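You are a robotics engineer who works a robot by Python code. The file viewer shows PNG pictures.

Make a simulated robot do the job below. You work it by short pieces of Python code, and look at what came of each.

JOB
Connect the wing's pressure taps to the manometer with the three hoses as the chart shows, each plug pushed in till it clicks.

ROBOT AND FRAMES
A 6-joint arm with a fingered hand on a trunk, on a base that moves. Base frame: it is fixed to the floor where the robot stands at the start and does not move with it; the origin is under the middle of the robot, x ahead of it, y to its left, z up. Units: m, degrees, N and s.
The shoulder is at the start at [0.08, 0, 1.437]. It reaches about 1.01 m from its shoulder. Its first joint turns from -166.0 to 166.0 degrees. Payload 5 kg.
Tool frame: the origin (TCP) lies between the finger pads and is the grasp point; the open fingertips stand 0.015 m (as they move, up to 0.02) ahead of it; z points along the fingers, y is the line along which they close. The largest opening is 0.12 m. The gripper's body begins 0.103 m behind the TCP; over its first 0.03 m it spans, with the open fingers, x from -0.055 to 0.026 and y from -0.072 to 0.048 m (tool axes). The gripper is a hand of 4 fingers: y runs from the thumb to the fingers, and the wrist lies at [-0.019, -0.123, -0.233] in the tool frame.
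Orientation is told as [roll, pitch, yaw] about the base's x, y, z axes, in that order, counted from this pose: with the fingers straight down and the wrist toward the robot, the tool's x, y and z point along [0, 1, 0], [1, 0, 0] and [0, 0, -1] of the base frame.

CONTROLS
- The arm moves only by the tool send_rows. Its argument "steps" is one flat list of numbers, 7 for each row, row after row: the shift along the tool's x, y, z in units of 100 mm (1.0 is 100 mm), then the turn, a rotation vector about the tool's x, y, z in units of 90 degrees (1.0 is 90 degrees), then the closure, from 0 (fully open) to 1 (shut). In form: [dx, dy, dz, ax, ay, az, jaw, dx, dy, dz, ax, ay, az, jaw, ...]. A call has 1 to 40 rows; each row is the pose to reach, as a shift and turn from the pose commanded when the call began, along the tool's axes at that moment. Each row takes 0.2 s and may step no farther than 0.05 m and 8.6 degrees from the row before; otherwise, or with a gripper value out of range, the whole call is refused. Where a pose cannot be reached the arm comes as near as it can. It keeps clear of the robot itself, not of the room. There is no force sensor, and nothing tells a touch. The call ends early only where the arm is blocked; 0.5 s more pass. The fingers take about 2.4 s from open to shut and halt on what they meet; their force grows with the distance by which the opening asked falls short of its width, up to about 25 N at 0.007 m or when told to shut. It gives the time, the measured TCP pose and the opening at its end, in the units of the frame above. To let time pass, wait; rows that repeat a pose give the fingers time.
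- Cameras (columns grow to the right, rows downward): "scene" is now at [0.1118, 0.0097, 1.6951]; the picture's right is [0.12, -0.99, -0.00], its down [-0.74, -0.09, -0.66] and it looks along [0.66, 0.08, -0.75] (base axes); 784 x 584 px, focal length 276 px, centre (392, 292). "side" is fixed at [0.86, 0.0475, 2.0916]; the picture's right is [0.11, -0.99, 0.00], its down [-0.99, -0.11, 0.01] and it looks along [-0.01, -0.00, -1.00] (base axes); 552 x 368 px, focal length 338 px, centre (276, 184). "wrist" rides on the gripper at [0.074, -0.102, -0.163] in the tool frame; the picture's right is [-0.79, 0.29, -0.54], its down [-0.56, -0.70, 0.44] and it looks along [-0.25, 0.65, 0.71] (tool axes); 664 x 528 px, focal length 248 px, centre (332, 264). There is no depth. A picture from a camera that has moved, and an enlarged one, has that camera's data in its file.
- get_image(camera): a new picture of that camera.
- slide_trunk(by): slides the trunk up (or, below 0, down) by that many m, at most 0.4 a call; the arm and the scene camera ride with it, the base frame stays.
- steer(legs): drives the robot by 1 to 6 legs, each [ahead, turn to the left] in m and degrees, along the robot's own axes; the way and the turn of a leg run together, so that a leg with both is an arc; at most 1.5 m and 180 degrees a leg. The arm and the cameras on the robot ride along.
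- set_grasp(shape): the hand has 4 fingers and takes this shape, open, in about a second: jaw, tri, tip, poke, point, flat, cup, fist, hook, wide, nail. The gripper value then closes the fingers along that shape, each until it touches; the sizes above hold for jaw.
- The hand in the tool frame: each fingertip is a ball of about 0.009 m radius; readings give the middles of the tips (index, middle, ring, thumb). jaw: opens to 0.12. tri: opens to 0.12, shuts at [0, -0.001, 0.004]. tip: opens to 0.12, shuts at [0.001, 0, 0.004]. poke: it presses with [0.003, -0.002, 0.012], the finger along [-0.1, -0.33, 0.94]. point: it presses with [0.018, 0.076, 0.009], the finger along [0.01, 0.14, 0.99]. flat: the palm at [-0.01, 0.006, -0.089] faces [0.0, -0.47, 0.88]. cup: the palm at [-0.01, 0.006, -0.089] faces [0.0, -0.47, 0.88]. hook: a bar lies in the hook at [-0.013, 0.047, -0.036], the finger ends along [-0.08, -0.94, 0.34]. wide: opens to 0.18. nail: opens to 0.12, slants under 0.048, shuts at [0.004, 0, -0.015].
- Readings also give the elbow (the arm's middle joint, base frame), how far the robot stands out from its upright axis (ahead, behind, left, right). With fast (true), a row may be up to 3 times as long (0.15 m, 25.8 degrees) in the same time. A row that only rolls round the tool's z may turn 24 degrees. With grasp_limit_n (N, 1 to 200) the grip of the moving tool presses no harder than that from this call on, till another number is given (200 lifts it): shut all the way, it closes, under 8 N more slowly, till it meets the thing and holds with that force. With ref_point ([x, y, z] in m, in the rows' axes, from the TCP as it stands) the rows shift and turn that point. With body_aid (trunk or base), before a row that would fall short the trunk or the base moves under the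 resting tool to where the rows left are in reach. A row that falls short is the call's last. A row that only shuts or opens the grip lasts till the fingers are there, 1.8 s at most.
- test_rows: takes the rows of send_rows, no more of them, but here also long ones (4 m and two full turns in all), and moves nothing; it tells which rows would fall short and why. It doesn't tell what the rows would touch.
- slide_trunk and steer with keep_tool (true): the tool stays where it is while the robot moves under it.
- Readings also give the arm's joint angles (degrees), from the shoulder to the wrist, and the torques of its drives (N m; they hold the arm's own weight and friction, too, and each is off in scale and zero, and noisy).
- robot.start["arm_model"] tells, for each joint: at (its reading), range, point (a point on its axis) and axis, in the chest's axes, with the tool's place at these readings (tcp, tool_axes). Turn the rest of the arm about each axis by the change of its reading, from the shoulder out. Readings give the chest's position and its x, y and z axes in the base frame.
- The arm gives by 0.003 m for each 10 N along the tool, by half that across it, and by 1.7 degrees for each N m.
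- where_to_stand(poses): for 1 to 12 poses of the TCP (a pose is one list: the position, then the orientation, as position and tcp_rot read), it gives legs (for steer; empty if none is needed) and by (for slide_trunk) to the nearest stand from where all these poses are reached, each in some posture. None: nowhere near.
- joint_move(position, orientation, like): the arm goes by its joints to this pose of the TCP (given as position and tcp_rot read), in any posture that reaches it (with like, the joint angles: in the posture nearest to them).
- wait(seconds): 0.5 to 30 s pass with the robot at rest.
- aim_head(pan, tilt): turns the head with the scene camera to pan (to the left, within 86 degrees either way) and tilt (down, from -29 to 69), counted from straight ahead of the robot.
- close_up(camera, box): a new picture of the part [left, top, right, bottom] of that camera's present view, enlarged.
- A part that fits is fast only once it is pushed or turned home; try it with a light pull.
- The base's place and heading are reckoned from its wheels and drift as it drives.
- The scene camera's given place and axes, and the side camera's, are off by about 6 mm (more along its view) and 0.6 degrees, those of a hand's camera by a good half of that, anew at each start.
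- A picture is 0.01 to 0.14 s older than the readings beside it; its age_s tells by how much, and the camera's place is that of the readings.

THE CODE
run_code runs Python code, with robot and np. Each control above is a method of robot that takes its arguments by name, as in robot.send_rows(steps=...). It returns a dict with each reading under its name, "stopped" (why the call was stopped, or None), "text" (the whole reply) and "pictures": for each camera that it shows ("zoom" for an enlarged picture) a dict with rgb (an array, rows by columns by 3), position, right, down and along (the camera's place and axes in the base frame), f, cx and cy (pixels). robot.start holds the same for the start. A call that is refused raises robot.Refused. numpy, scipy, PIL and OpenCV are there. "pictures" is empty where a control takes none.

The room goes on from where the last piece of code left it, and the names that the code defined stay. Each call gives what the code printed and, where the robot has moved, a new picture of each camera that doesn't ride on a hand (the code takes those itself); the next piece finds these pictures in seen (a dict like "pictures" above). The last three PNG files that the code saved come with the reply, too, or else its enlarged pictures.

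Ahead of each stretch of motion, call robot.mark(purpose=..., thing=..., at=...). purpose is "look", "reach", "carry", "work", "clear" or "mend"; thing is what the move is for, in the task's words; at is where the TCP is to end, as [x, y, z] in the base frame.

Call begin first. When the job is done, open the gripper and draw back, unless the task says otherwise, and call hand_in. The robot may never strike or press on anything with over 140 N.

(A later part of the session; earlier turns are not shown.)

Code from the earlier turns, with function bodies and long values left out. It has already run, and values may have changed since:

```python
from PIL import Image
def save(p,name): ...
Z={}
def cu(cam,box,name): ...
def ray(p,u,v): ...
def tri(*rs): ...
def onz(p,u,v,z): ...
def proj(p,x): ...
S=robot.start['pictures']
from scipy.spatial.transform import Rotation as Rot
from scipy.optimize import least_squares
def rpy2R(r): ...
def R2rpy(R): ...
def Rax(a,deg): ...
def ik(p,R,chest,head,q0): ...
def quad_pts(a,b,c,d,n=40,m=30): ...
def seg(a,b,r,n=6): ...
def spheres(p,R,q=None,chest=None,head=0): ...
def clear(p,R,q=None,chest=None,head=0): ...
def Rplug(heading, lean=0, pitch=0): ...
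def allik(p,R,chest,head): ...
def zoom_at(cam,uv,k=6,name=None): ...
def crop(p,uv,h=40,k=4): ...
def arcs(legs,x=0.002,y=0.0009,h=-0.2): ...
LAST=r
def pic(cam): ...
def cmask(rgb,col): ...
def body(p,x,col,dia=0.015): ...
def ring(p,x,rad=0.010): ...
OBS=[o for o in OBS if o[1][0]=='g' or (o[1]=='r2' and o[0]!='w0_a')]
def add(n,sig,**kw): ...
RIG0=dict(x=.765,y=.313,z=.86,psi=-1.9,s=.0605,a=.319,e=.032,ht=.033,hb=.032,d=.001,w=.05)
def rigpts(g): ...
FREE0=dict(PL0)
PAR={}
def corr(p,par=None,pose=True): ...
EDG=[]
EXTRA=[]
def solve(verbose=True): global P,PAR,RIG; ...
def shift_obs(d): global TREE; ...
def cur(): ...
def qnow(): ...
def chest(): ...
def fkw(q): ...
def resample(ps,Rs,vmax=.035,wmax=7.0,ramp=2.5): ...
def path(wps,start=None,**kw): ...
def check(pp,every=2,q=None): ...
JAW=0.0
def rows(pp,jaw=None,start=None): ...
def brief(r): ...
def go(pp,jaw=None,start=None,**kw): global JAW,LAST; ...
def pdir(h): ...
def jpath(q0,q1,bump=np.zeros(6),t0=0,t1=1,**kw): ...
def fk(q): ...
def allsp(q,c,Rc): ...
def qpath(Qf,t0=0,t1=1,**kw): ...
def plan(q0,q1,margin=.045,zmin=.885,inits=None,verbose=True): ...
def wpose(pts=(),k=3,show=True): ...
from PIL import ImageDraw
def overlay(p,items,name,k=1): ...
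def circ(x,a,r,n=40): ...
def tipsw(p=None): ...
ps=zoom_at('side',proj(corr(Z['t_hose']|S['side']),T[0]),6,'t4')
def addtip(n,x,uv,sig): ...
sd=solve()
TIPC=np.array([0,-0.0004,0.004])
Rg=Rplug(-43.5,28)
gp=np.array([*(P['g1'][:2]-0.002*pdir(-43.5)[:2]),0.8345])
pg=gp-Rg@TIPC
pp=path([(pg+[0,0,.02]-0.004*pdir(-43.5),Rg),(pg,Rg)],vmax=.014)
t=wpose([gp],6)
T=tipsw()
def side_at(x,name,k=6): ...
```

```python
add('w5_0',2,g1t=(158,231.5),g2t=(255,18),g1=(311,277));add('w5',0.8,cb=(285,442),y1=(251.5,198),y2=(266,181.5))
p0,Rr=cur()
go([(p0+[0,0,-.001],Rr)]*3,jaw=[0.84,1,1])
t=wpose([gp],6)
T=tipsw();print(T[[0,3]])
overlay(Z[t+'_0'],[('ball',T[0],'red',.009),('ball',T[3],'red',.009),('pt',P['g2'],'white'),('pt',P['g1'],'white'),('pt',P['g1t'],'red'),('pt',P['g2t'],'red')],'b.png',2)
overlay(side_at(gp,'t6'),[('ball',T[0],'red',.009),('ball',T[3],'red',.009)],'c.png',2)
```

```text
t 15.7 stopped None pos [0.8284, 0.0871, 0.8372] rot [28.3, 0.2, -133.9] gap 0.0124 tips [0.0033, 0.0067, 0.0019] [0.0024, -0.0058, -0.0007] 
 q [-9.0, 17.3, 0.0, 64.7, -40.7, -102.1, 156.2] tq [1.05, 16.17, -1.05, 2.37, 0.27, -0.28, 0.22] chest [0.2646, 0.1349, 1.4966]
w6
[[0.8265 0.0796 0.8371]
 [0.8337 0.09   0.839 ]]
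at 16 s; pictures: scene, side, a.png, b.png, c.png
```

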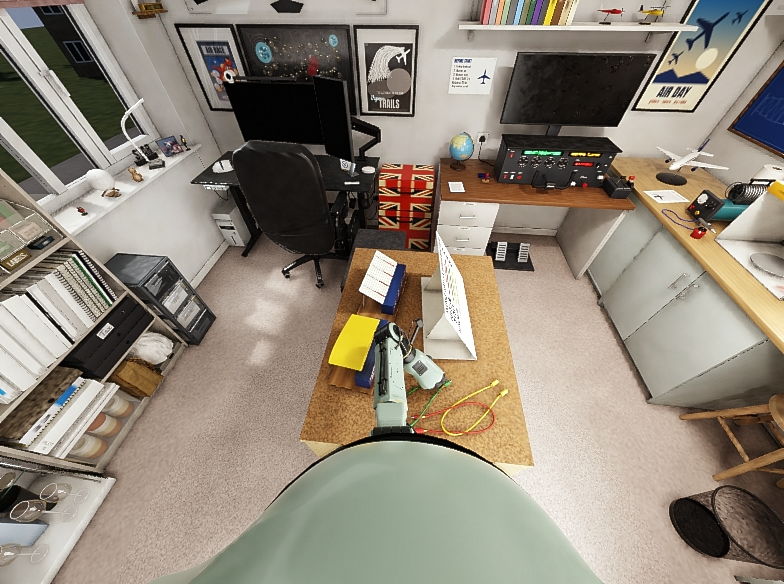

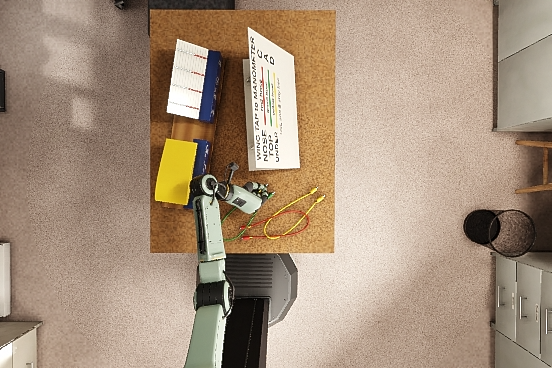

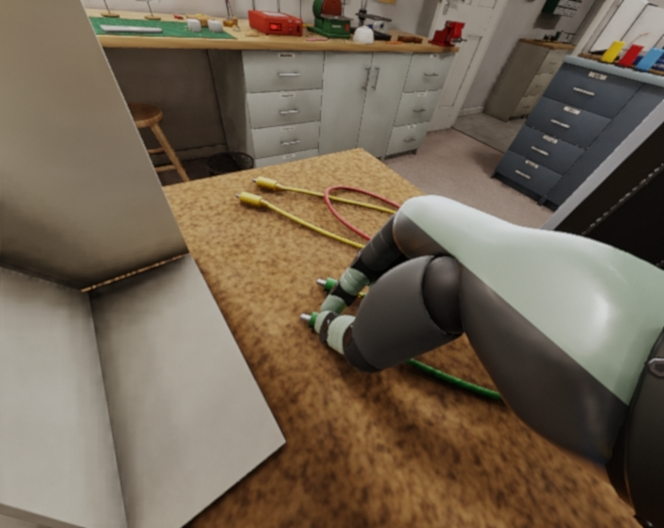

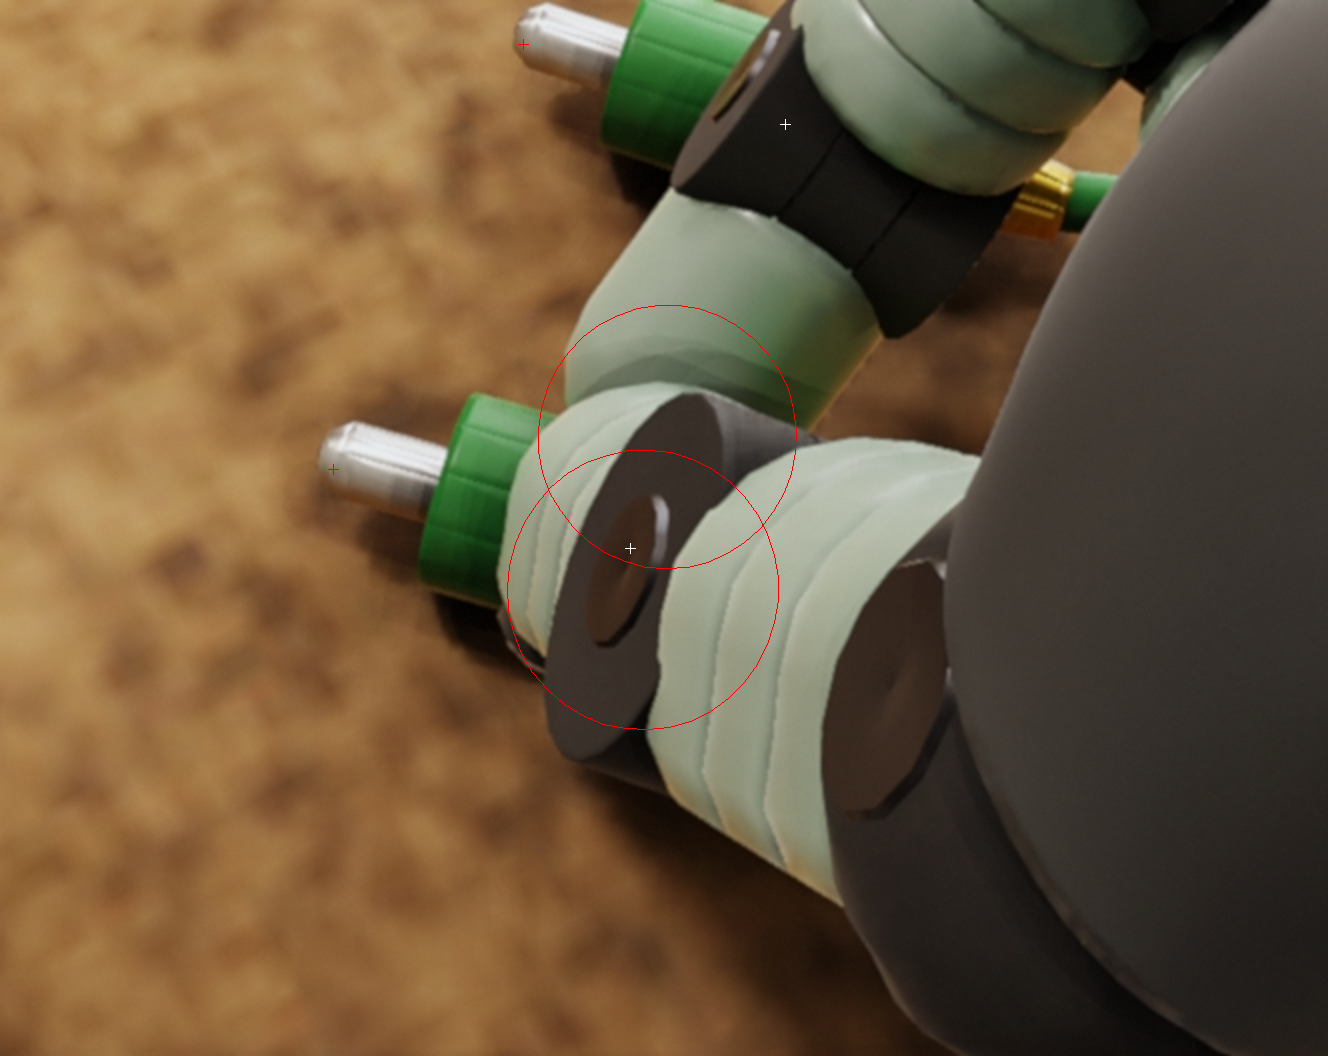

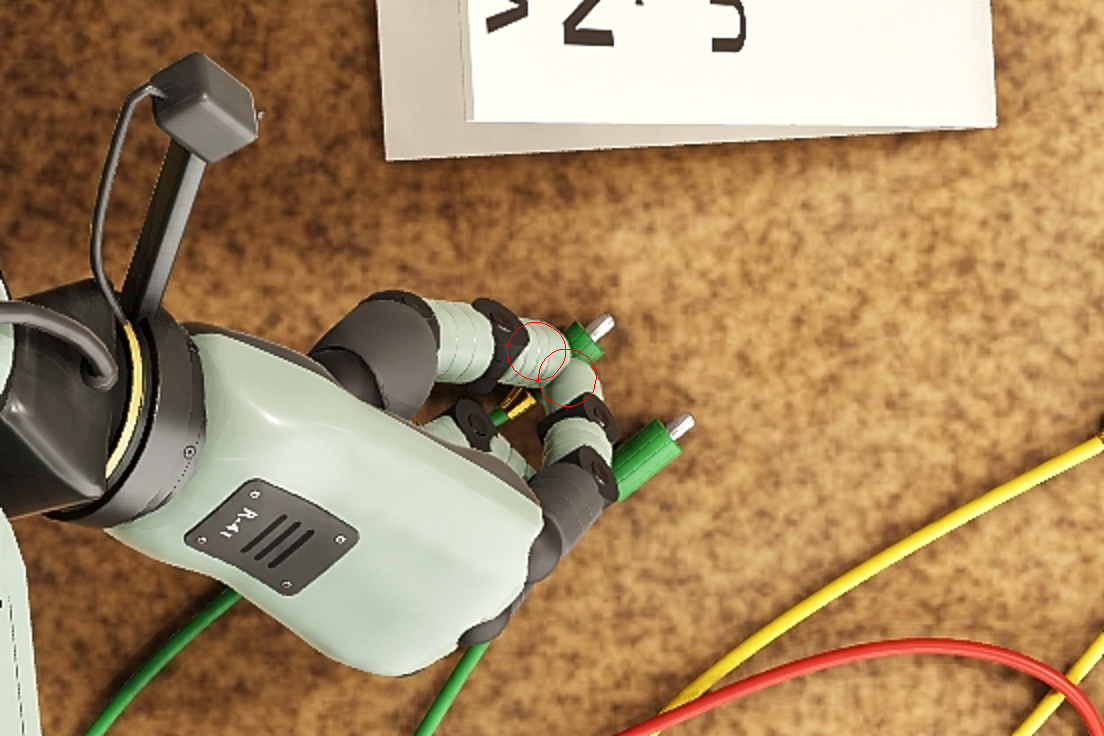

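```python
import inspect
EXTRA.clear()
T4=tipsw(Z['w4']);T5=tipsw(Z['w5']);T6=tipsw(Z['w6'])
addtip('w4_0',T4[0],(430.5,164),4);addtip('t4',T4[0],(276,188.5),2);addtip('t4',T4[3],(218.5,121.5),2.2)
addtip('w5_0',T5[0],(366,135),6);addtip('t5',T5[0],(300,211),2);addtip('t5',T5[3],(253,158.5),2.2)
addtip('t6',T6[0],(283,191),2.5)
add('w6_0',2,g2t=(258.5,17));add('w6',0.8,cb=(286,442),y1=(252.5,200),y2=(266.5,184))
POSE_SIG=np.r_[[.0009]*3,[.0015]*3]
def solve(verbose=True):
    global PAR,RIG,P
    pri={'cam_scene':np.r_[.005,.005,.008,[.008]*3],'cam_side':np.r_[.01,.01,.012,[.008]*3],'cam_wrist':np.r_[.003,.003,.004,[.005]*3],'odo':np.array([.01,.01,.015])}
    names=set(o[0] for o in OBS)|set(o[0] for o in EDG)
    for n in names:
        if Z[n]['cam']!='side': pri['pose_'+Z[n]['pose']]=POSE_SIG
    init={k:PAR.get(k,np.zeros(len(v))) for k,v in pri.items()}
    init['rig']=PAR.get('rig',np.array(list(RIG0.values())))
    for k,v in FREE0.items(): init['pt_'+k]=PAR.get('pt_'+k,np.array(v,float))
    keys=list(init);sz=[len(init[k]) for k in keys];ix=np.r_[0,np.cumsum(sz)]
    un=lambda x:{k:x[ix[i]:ix[i+1]] for i,k in enumerate(keys)}
    def pts(par):
        Pp=rigpts(dict(zip(RIG0,par['rig'])));Pp.update({k:par['pt_'+k] for k in FREE0});return Pp
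    def f(x):
        par=un(x);Pp=pts(par);C={n:corr(Z[n],par) for n in names}
        r=[(proj(C[n],Pp[k])-uv)/s for n,k,uv,s in OBS]
        for n,k1,k2,uvs,s in EDG:
            c=C[n];nn=np.cross(Pp[k1]-c['position'],Pp[k2]-c['position']);l=np.array([nn@c['right'],nn@c['down'],nn@c['along']]);l/=np.linalg.norm(l[:2])
            r.append(((uvs[:,0]-c['cx'])*l[0]+(uvs[:,1]-c['cy'])*l[1]+c['f']*l[2])/s)
        r+=[par[k]/v for k,v in pri.items()]
        r.append([(par['rig'][9]-.001)/.001])
        for e in EXTRA: r.append(e(par,Pp))
        return np.concatenate(r)
    s=least_squares(f,np.concatenate([init[k] for k in keys]),loss='soft_l1',f_scale=1.5,x_scale='jac',max_nfev=15)
    PAR=un(s.x);RIG=dict(zip(RIG0,PAR['rig']));P=pts(PAR)
    sd=un(np.sqrt(np.diag(np.linalg.pinv(s.jac.T@s.jac))))
    if verbose:
        print('rms',np.sqrt(np.mean(s.fun**2)).round(2),'rig',{k:round(float(v),4) for k,v in RIG.items()},'sd',sd['rig'][:4])
        for k in ['cam_scene','cam_side','cam_wrist','odo']: print(k,PAR[k],sd[k])
        for i,o in enumerate(OBS):
            if np.abs(s.fun[2*i:2*i+2]).max()>2.5: print('  big',o[0],o[1],(s.fun[2*i:2*i+2]*o[3]).round(1))
    return sd
# all plugs lie level on one table
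EXTRA.append(lambda par,Pp:np.array([(Pp[k][2]-Pp['g1'][2])/.0006 for k in ['g2','y1','y2','r2','g1t','g2t']]))
sd=solve()
for k in FREE0: print(k,P[k],sd['pt_'+k])
for k in PAR:
    if k.startswith('pose'): print(k,PAR[k])
print([e(PAR,P).round(1) for e in EXTRA])
r=robot.get_image(camera='wrist');print(r['text'])
```

```text
rms 0.43 rig {'x': 0.7623, 'y': 0.3071, 'z': 0.8604, 'psi': -2.0978, 's': 0.0602, 'a': 0.3209, 'e': 0.0339, 'ht': 0.0334, 'hb': 0.0269, 'd': 0.0006, 'w': 0.0483} sd [0.0011 0.0011 0.0021 0.1975]
cam_scene [-0.0004  0.0024  0.0035  0.0012  0.0014  0.0042] [0.003  0.0025 0.0031 0.0023 0.0031 0.0031]
cam_side [ 0.0033 -0.0009 -0.0108 -0.0044  0.0044  0.0009] [0.0067 0.006  0.0043 0.0048 0.0054 0.0034]
cam_wrist [-0.0012 -0.0033  0.0011 -0.0003  0.0018 -0.0038] [0.0008 0.0009 0.0016 0.0023 0.0025 0.0029]
odo [-0.0024  0.0012 -0.0039] [0.0018 0.002  0.0018]
g1 [0.8309 0.0836 0.8289] [0.0006 0.0006 0.0018]
g2 [0.8031 0.0551 0.8289] [0.0006 0.0006 0.0018]
y1 [ 0.841  -0.1064  0.829 ] [0.0007 0.0009 0.0018]
y2 [ 0.8127 -0.1352  0.829 ] [0.0008 0.001  0.0018]
r2 [0.6346 0.127  0.8288] [0.001  0.001  0.0019]
cb [0.8883 0.1446 0.8226] [0.0007 0.0007 0.0021]
g1t [0.8471 0.0685 0.8285] [0.0006 0.0006 0.0018]
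g2t [0.819  0.0397 0.8287] [0.0005 0.0006 0.0018]
pose_w6 [ 0.0001  0.0001 -0.0003  0.0003 -0.0001 -0.0001]
pose_w4 [ 0.0002 -0.0001  0.0004 -0.0003  0.      0.0001]
pose_w5 [-0.0002  0.0001  0.0001  0.0002  0.0001 -0.0002]
pose_w0 [-0.      0.0002 -0.0001 -0.0002  0.0002 -0.0002]
pose_w2 [ 0.0002 -0.0002 -0.     -0.     -0.0002  0.0006]
pose_s0 [ 0.     -0.0001 -0.0002 -0.0001 -0.      0.0001]
pose_s1 [-0.0001  0.0001  0.0001  0.0002  0.     -0.0002]
[array([-0.5, -0.9]), array([0.1, 0.5]), array([-0.1, -0.4]), array([0.4, 0.6]), array([-0.1, -0.3]), array([0.1, 0.4]), array([ 0.2, -0.7]), array([-0.1,  0. ,  0. , -0.2, -0.8, -0.4])]
taken
at 16 s; pictures: none, as the robot has not moved
```

```python
def scene_at(x,name,k=6):
    s=pic('scene');p=zoom_at('scene',proj(corr(s),x),k,name);p['ep']=1;p['pose']=name;return p
p=scene_at(gp,'s6');overlay(p,[('pt',P['g1t'],'red')],None).crop((242,142,542,442)).resize((900,900),Image.BICUBIC).save('a.png')
p=side_at(gp,'t6b');Image.fromarray(p['rgb']).crop((196,124,376,264)).resize((1080,840),Image.BICUBIC).save('b.png')
t=wpose([gp],6,show=False);Image.fromarray(Z[t+'_0']['rgb']).resize((996,792),Image.BICUBIC).save('c.png')
```

```text
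w7
at 16 s; pictures: a.png, b.png, c.png
```

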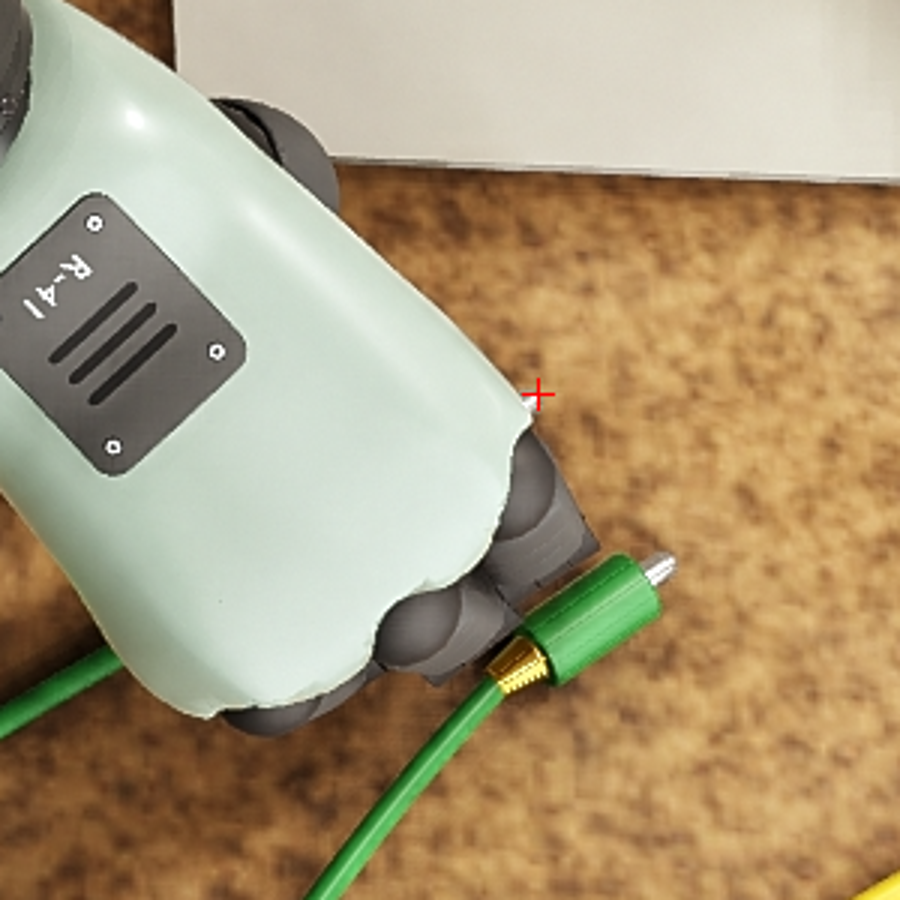

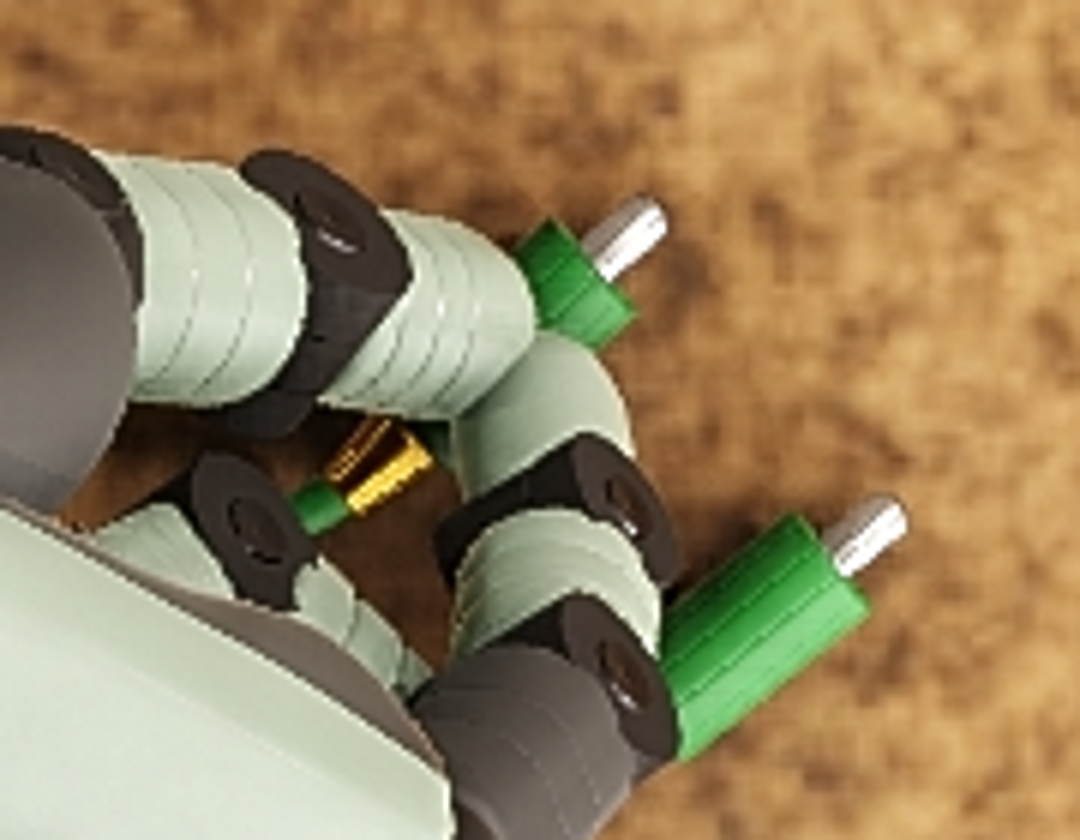

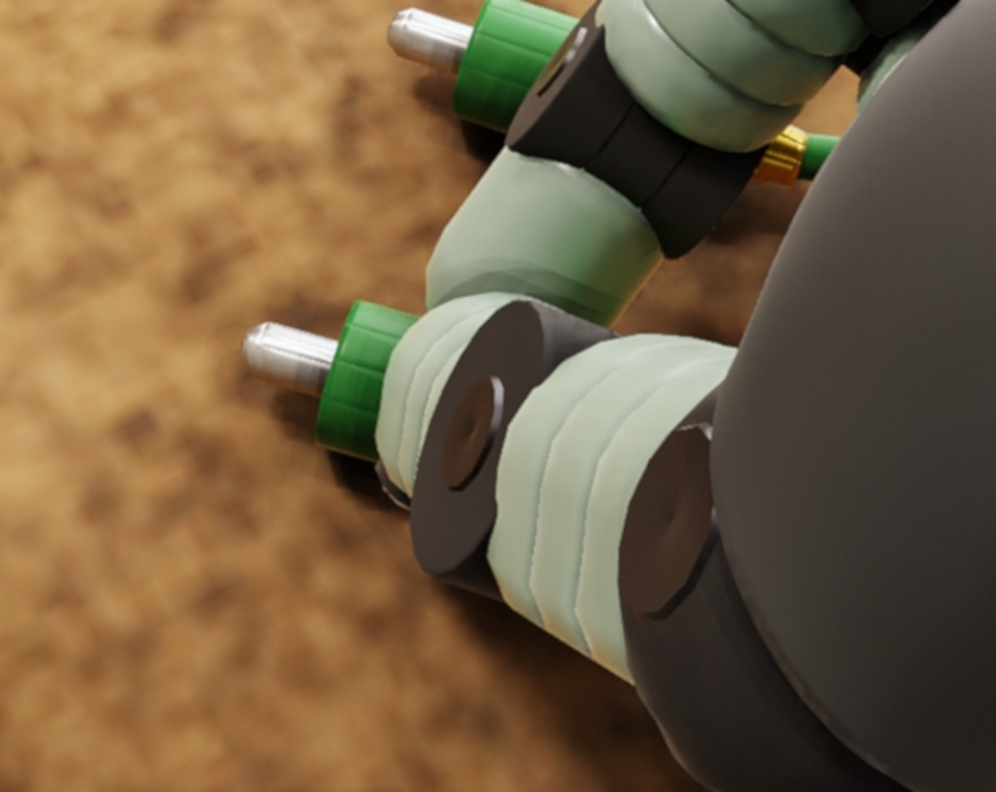

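```python
CMD=(np.array([0.8269,0.0863,0.8355]),Rg.copy());LOG=[]
def go(pp,jaw=None,**kw):
    global LAST,JAW,CMD
    st=rows(pp,jaw,CMD);r=robot.send_rows(steps=st,**kw);LAST=r;JAW=st[-1];CMD=(np.array(pp[-1][0]),pp[-1][1]);brief(r)
    p,R=cur();d=p-CMD[0];w=np.degrees(Rot.from_matrix(R@CMD[1].T).as_rotvec());LOG.append((d,w));print(' meas-cmd mm',(d*1000).round(1),'deg',w.round(2));return r
def cpath(wps,**kw): return path(wps,start=CMD,**kw)
robot.mark(purpose='mend',thing='green hose plug',at=[0.8275,0.0858,0.8315])
p0,Rr=CMD
go([(p0,Rr),(p0+[.0003,-.0003,-.002],Rr),(p0+[.0006,-.0005,-.004],Rr),(p0+[.0006,-.0005,-.004],Rr)],jaw=0.80)
def look2(x):
    t=wpose([x],6,show=False);T=tipsw();print(T[[0,3]])
    overlay(Z[t+'_0'],[('ball',T[0],'red',.009),('ball',T[3],'red',.009)],None).resize((996,792),Image.BICUBIC).save('a.png')
    p=side_at(x,'t'+t[1:]);uv=proj(corr(p),x).astype(int);Image.fromarray(p['rgb']).crop((uv[0]-90,uv[1]-70,uv[0]+90,uv[1]+70)).resize((900,700),Image.BICUBIC).save('b.png')
    return t
t=look2(gp)
```

```text
t 17.2 stopped None pos [0.8269, 0.0874, 0.8353] rot [28.3, 0.4, -133.9] gap 0.0231 tips [0.0012, 0.0221, 0.0054] [0.0006, -0.0222, 0.0036] 
 q [-8.9, 17.4, 0.0, 64.1, -40.4, -101.4, 156.5] tq [2.24, 15.92, -0.69, 2.47, 0.09, 0.43, 0.13] chest [0.2642, 0.1364, 1.4984]
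 meas-cmd mm [-0.6  1.6  3.8] deg [ 0.08 -0.49 -0.4 ]
w8
[[0.8142 0.069  0.831 ]
 [0.8439 0.1019 0.8326]]
at 17 s; pictures: scene, side, a.png, b.png
```

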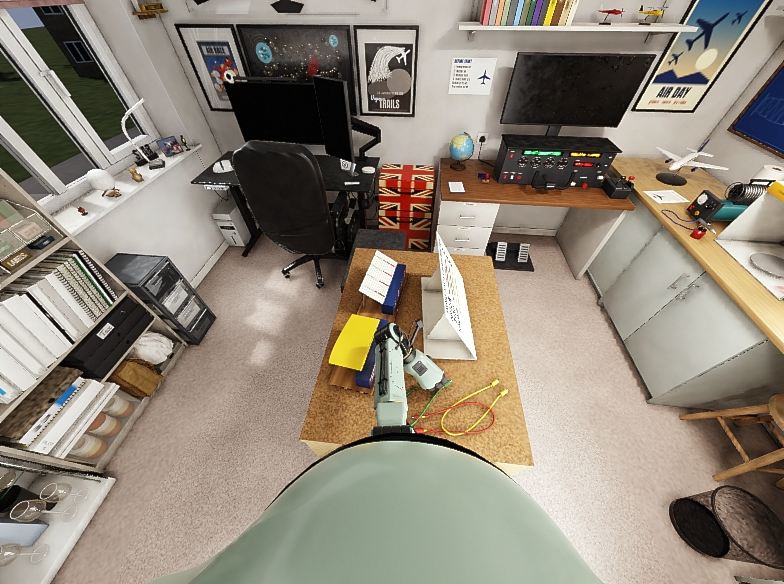

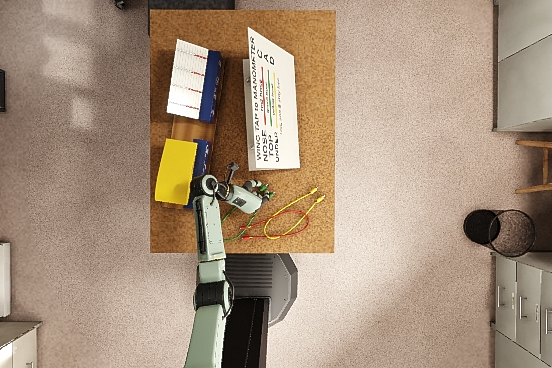

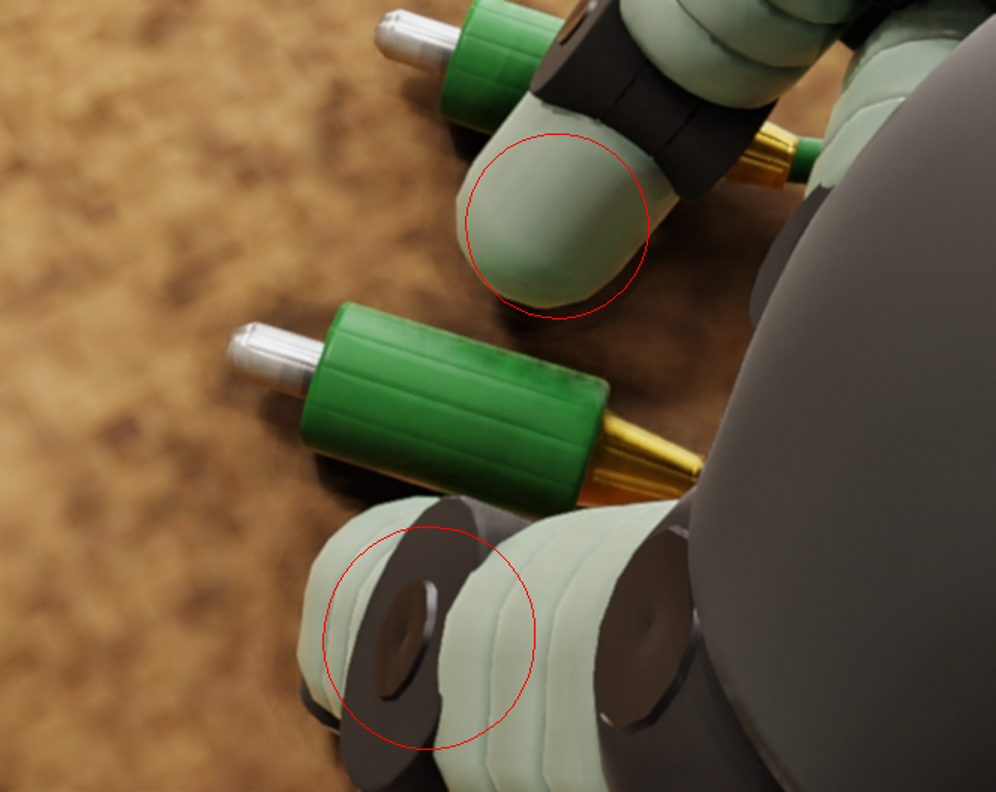

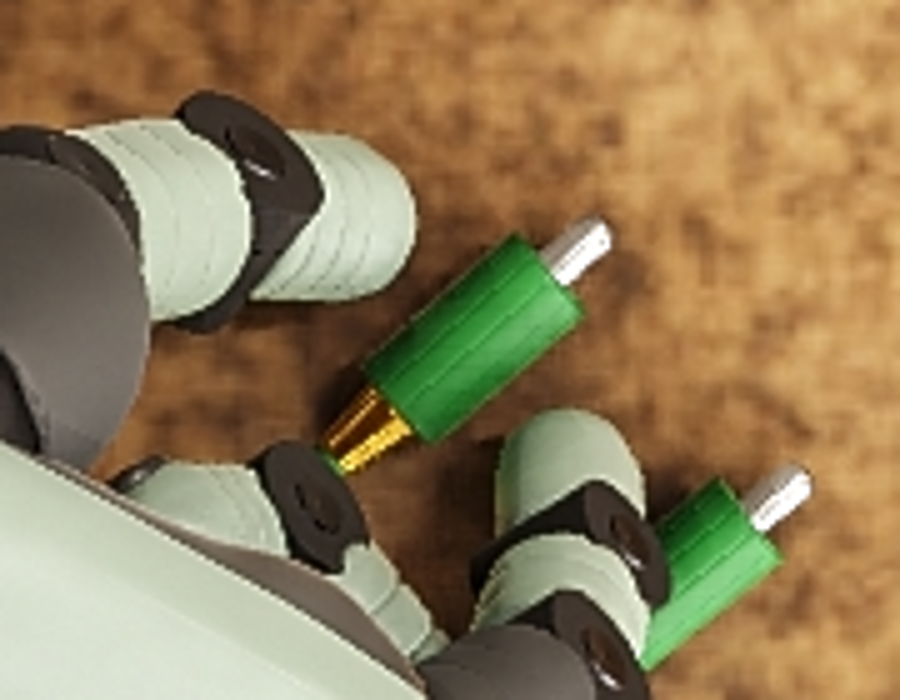

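```python
p0,Rr=CMD
go([(p0+[0,0,.002],Rr)]*3,jaw=[0.80,1,1],grasp_limit_n=6)
t=look2(gp)
```

```text
t 18.3 stopped None pos [0.8279, 0.0876, 0.8362] rot [28.1, 0.6, -133.7] gap 0.004 tips [0.0024, 0.011, 0.006] [0.001, -0.0168, 0.0049] 
 q [-8.9, 17.3, 0.0, 64.4, -40.4, -101.5, 156.3] tq [3.63, 15.51, -0.7, 2.54, -0.6, -1.22, 0.3] chest [0.2659, 0.1349, 1.4986]
 meas-cmd mm [0.4 1.8 2.7] deg [ 0.37 -0.49 -0.2 ]
w9
[[0.8239 0.0763 0.8319]
 [0.8418 0.0976 0.8325]]
at 18 s; pictures: scene, side, a.png, b.png
```

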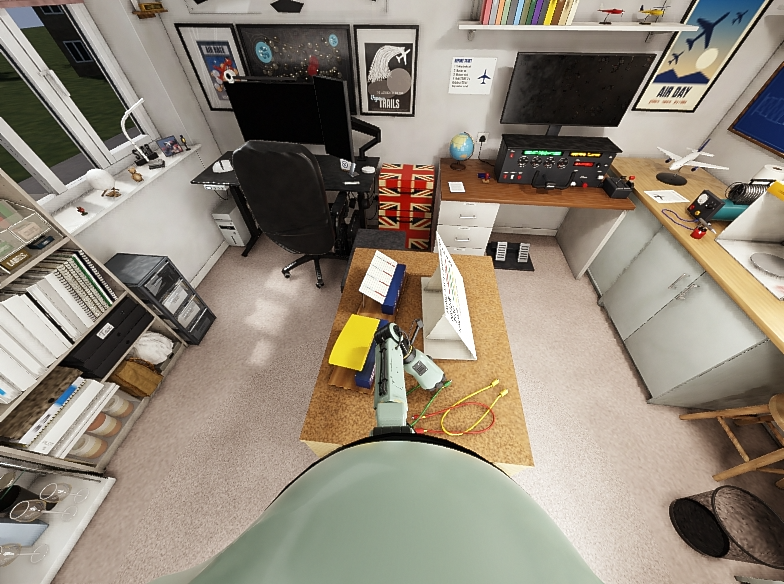

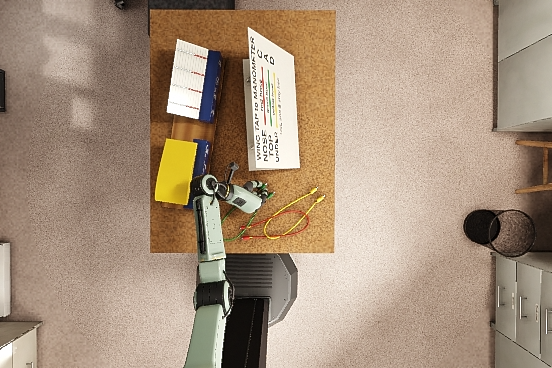

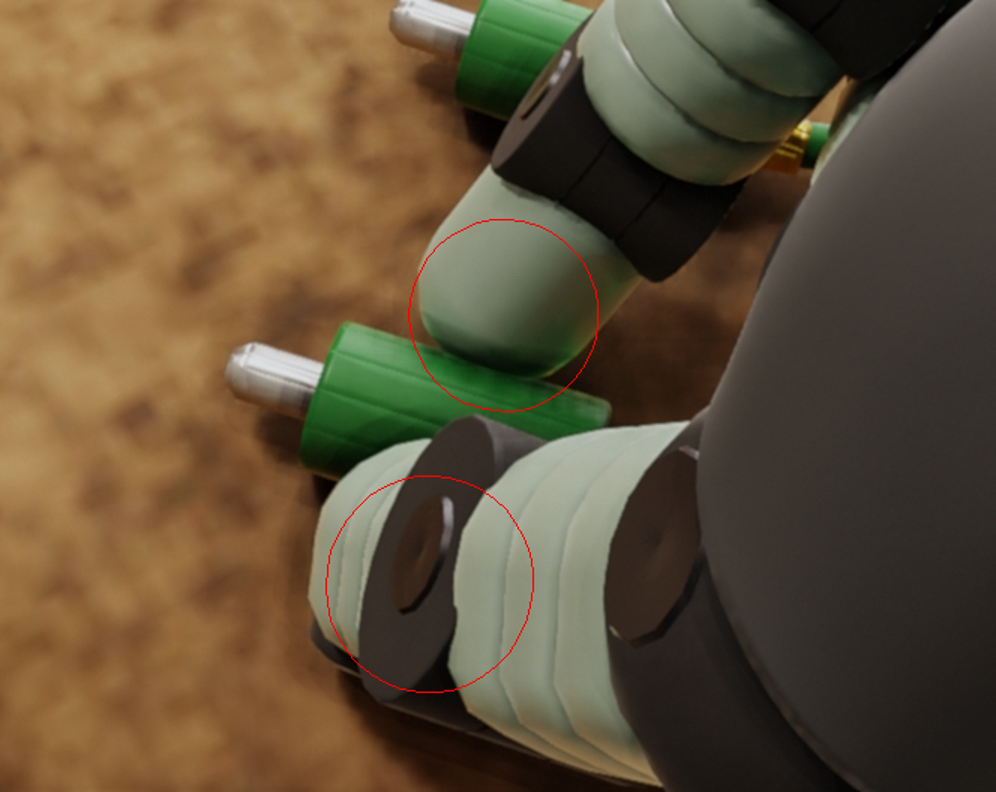

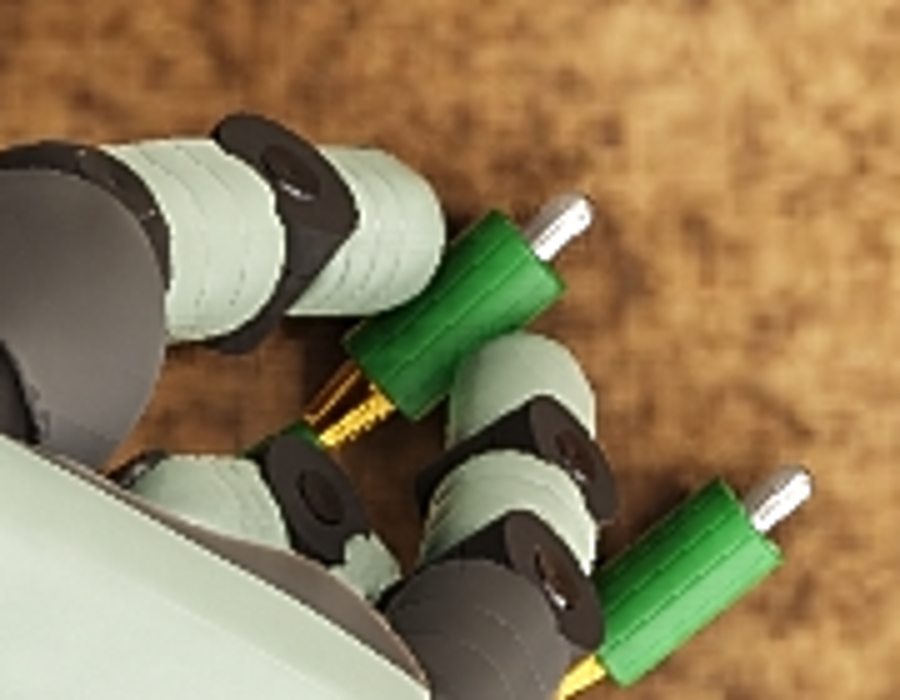

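```python
robot.mark(purpose='carry',thing='green hose plug',at=[0.8225,0.288,0.862])
p0,Rr=CMD
go([(p0+[0,0,z]-z*.3*pdir(-43.5),Rr) for z in [.005,.013,.021,.030,.038]],jaw=1)
t=look2(cur()[0])
```

```text
t 19.8 stopped None pos [0.8186, 0.0943, 0.8713] rot [27.9, 0.1, -133.2] gap 0.0 tips [0.0028, 0.0063, 0.0051] [0.0001, -0.0086, 0.0042] 
 q [-10.0, 15.0, 0.0, 73.8, -41.6, -107.5, 151.9] tq [0.97, 19.14, -0.57, 6.0, -1.47, -1.0, 0.48] chest [0.2668, 0.1359, 1.4974]
 meas-cmd mm [-0.6  0.7 -0.2] deg [0.14 0.   0.3 ]
w10
[[0.8178 0.0864 0.8681]
 [0.826  0.0992 0.8676]]
at 20 s; pictures: scene, side, a.png, b.png
```

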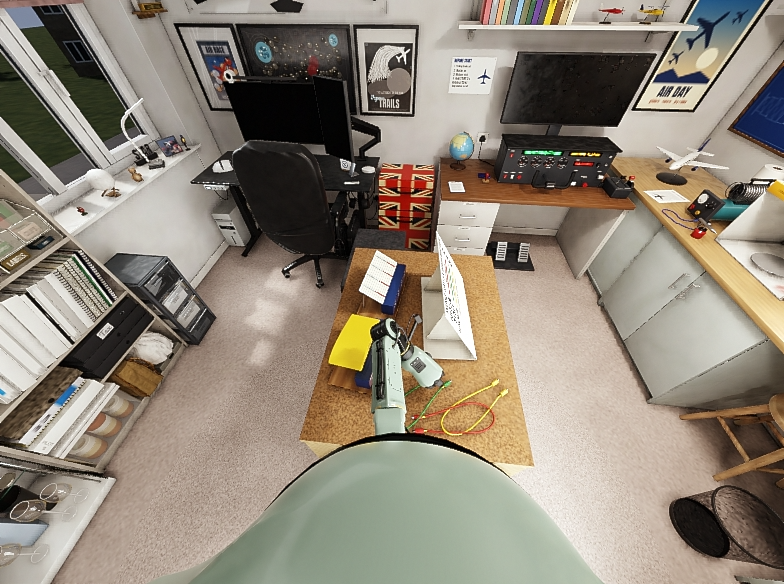

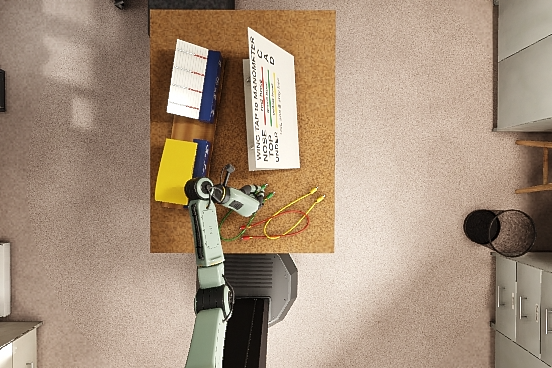

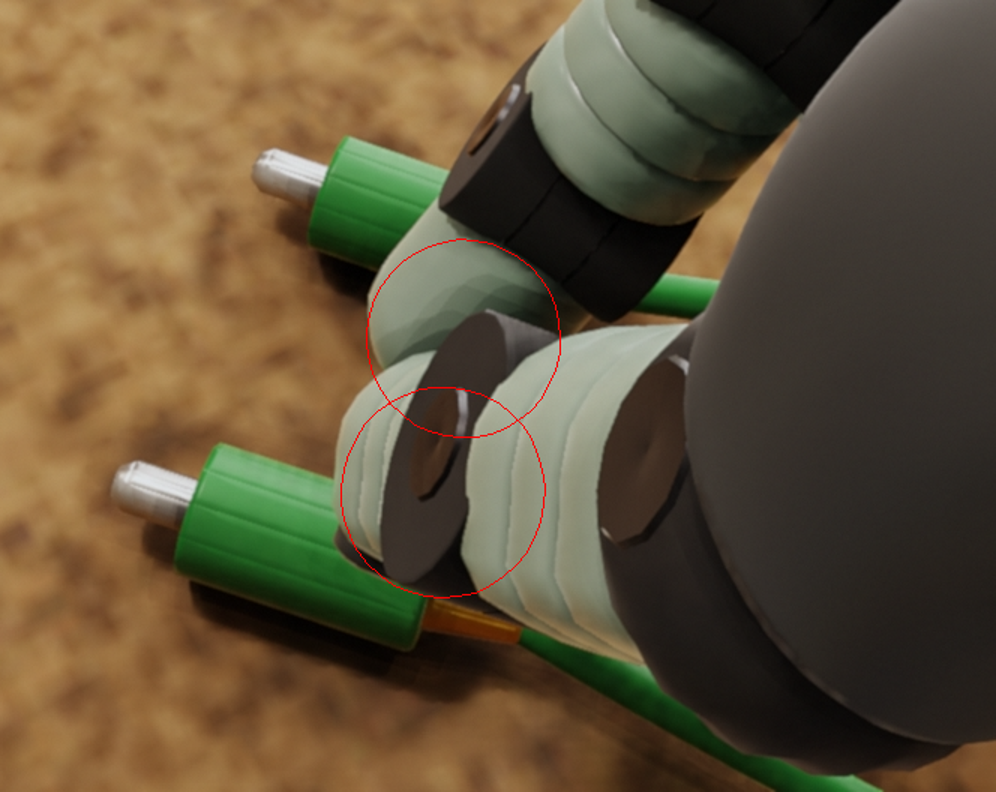

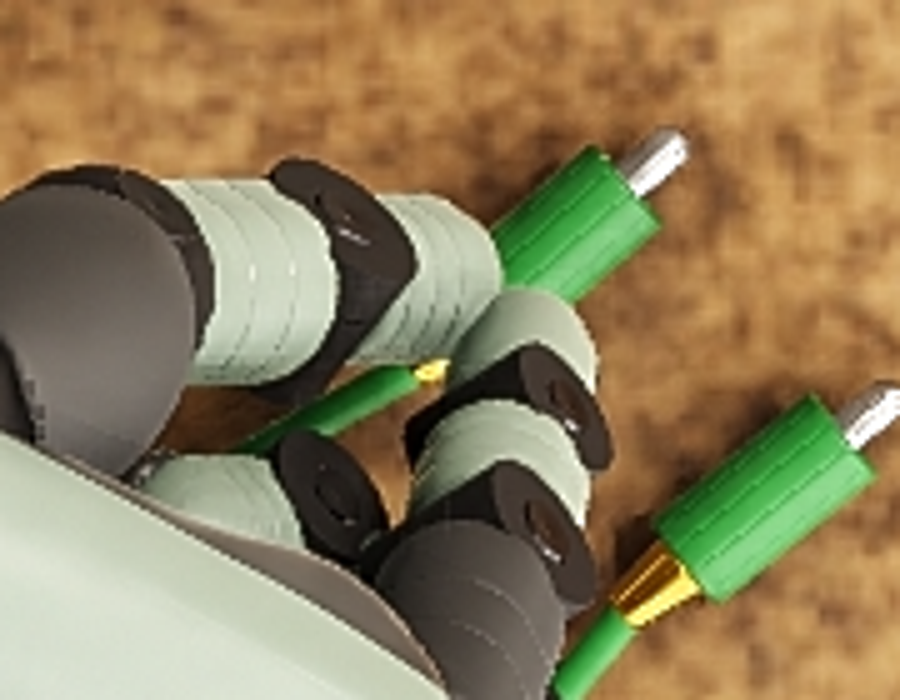

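```python
robot.mark(purpose='mend',thing='green hose plug',at=[0.835,0.08,0.82])
r=robot.set_grasp(shape='nail');LAST=r;brief(r)
p0,Rr=CMD
go([(p0,Rr)]*2,jaw=0.78)
t=look2(tipsw()[[0,3]].mean(0))
```

```text
t 20.7 stopped None pos [0.8184, 0.0944, 0.8713] rot [27.9, 0.0, -133.2] gap 0.1112 tips [-0.0001, 0.063, 0.0047] [0.0002, -0.0663, 0.0028] 
 q [-10.0, 14.9, 0.0, 73.8, -41.6, -107.5, 151.9] tq [1.42, 19.26, -0.83, 5.5, -1.34, -0.82, 0.51] chest [0.2668, 0.136, 1.4974]
t 23.4 stopped None pos [0.8184, 0.0944, 0.8713] rot [27.9, 0.0, -133.2] gap 0.0269 tips [0.0036, 0.0237, -0.0159] [0.0025, -0.024, -0.0163] 
 q [-10.0, 14.9, 0.0, 73.8, -41.6, -107.5, 151.9] tq [1.44, 19.08, -0.77, 5.72, -1.39, -0.87, 0.44] chest [0.2669, 0.136, 1.4974]
 meas-cmd mm [-0.8  0.8 -0.2] deg [0.07 0.07 0.3 ]
w11
[[0.7991 0.08   0.887 ]
 [0.8309 0.1156 0.8869]]
at 23 s; pictures: scene, side, a.png, b.png
```

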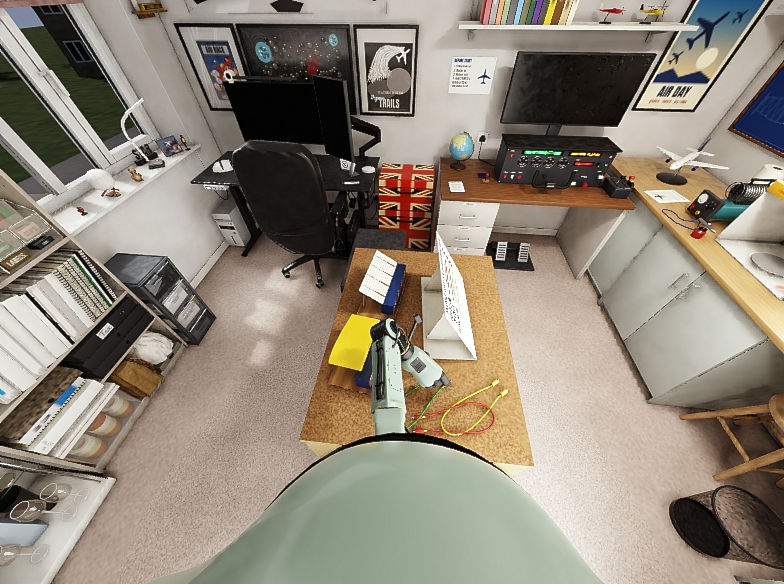

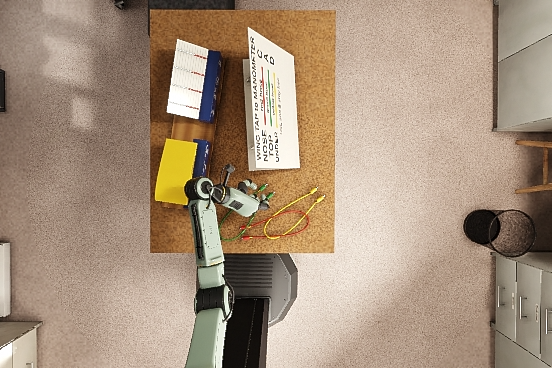

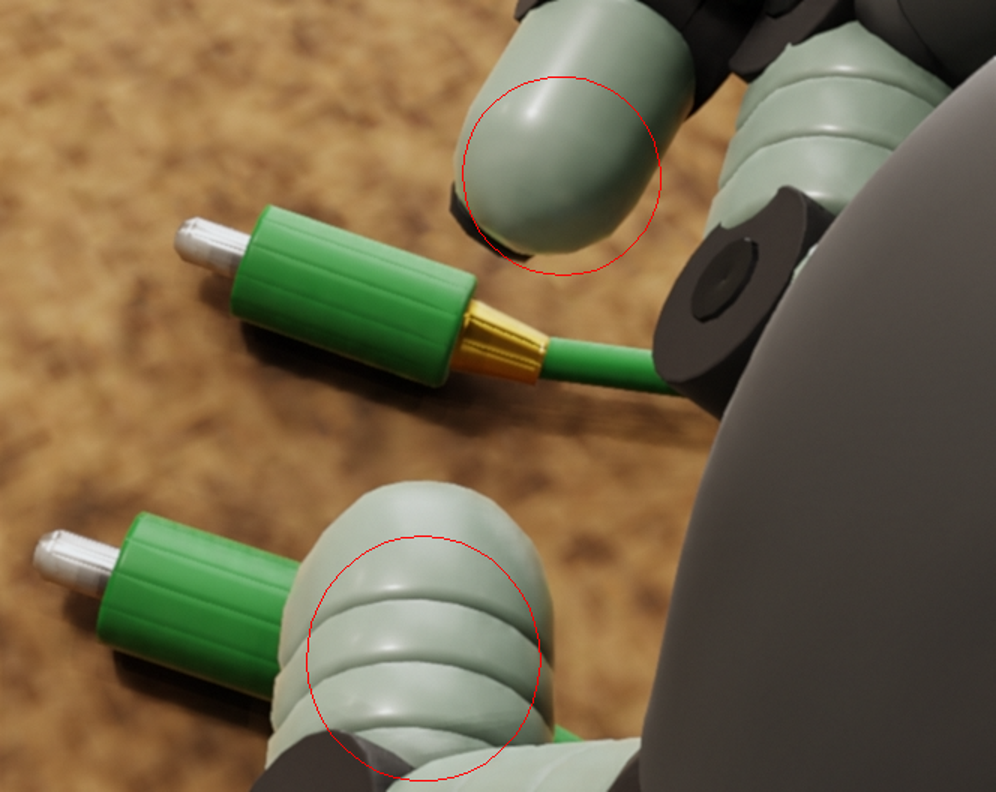

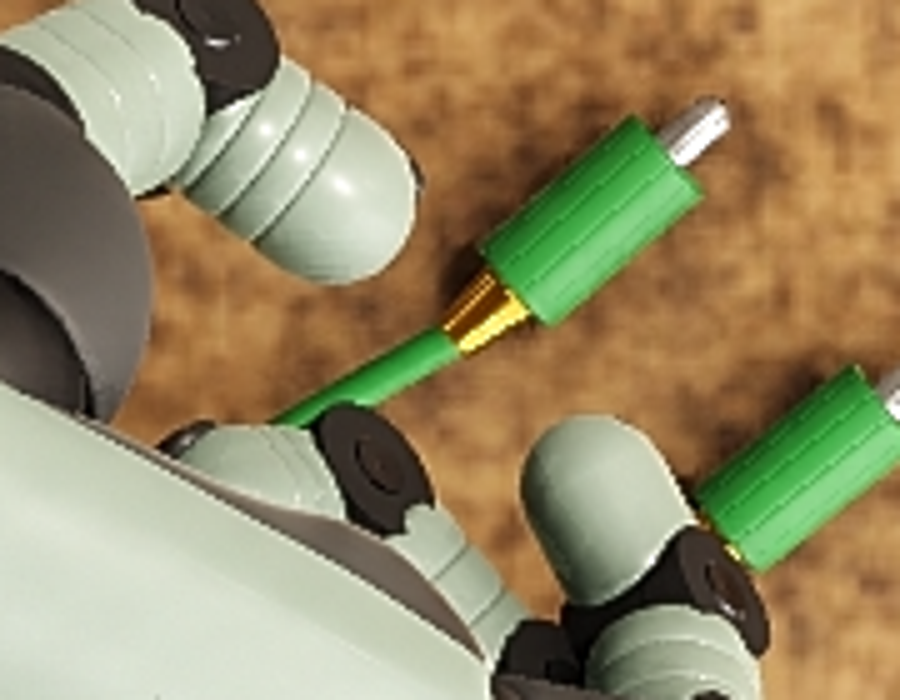

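```python
pm=CMD[0]+CMD[1]@np.array([-.015,.02,-.035])
t=wpose([pm],3,show=False);save(Z[t+'_0'],'a.png')
p=side_at(pm,'t11b');Image.fromarray(p['rgb']).resize((1104,736),Image.BICUBIC).save('b.png')
p2=scene_at(pm,'s11');Image.fromarray(p2['rgb']).crop((242,142,542,442)).resize((900,900),Image.BICUBIC).save('c.png')
uv=proj(corr(Z['t11']),tipsw()[[0,3]].mean(0)).astype(int)
def tool(x): pos,R=cur();return R.T@(x-pos)
def sxy(u,v): return (uv[0]-90+u/5,uv[1]-70+v/5)
x,e=tri(ray(corr(Z['w11_0']),722/1.5,280/1.5),ray(corr(Z['t11']),*sxy(378,468)));print('mid DIP',tool(x),e)
x,e=tri(ray(corr(Z['w11_0']),545/1.5,160/1.5),ray(corr(Z['t11']),*sxy(592,487)));print('index tip',tool(x),e)
TIPC=np.array([0.003,0,-0.016])
for lean in [8,12,15,18,22]:
    R=Rplug(-43.5,lean);print(lean,clear(P['g1']+[0,0,.003]-R@TIPC,R)['chart'],clear(P['g2']+[0,0,.003]-R@TIPC,R)['chart'])
```

```text
w12
mid DIP [-0.0008  0.0047 -0.0398] [0.0002, 0.0002]
index tip [ 0.0062  0.023  -0.0173] [0.0001, 0.0001]
8 (0.02, 'hand43') (0.018, 'hand43')
12 (0.032, 'hand43') (0.024, 'hand43')
15 (0.04, 'hand43') (0.029, 'hand43')
18 (0.049, 'hand43') (0.034, 'hand43')
22 (0.06, 'hand43') (0.042, 'hand43')
at 23 s; pictures: a.png, b.png, c.png
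```

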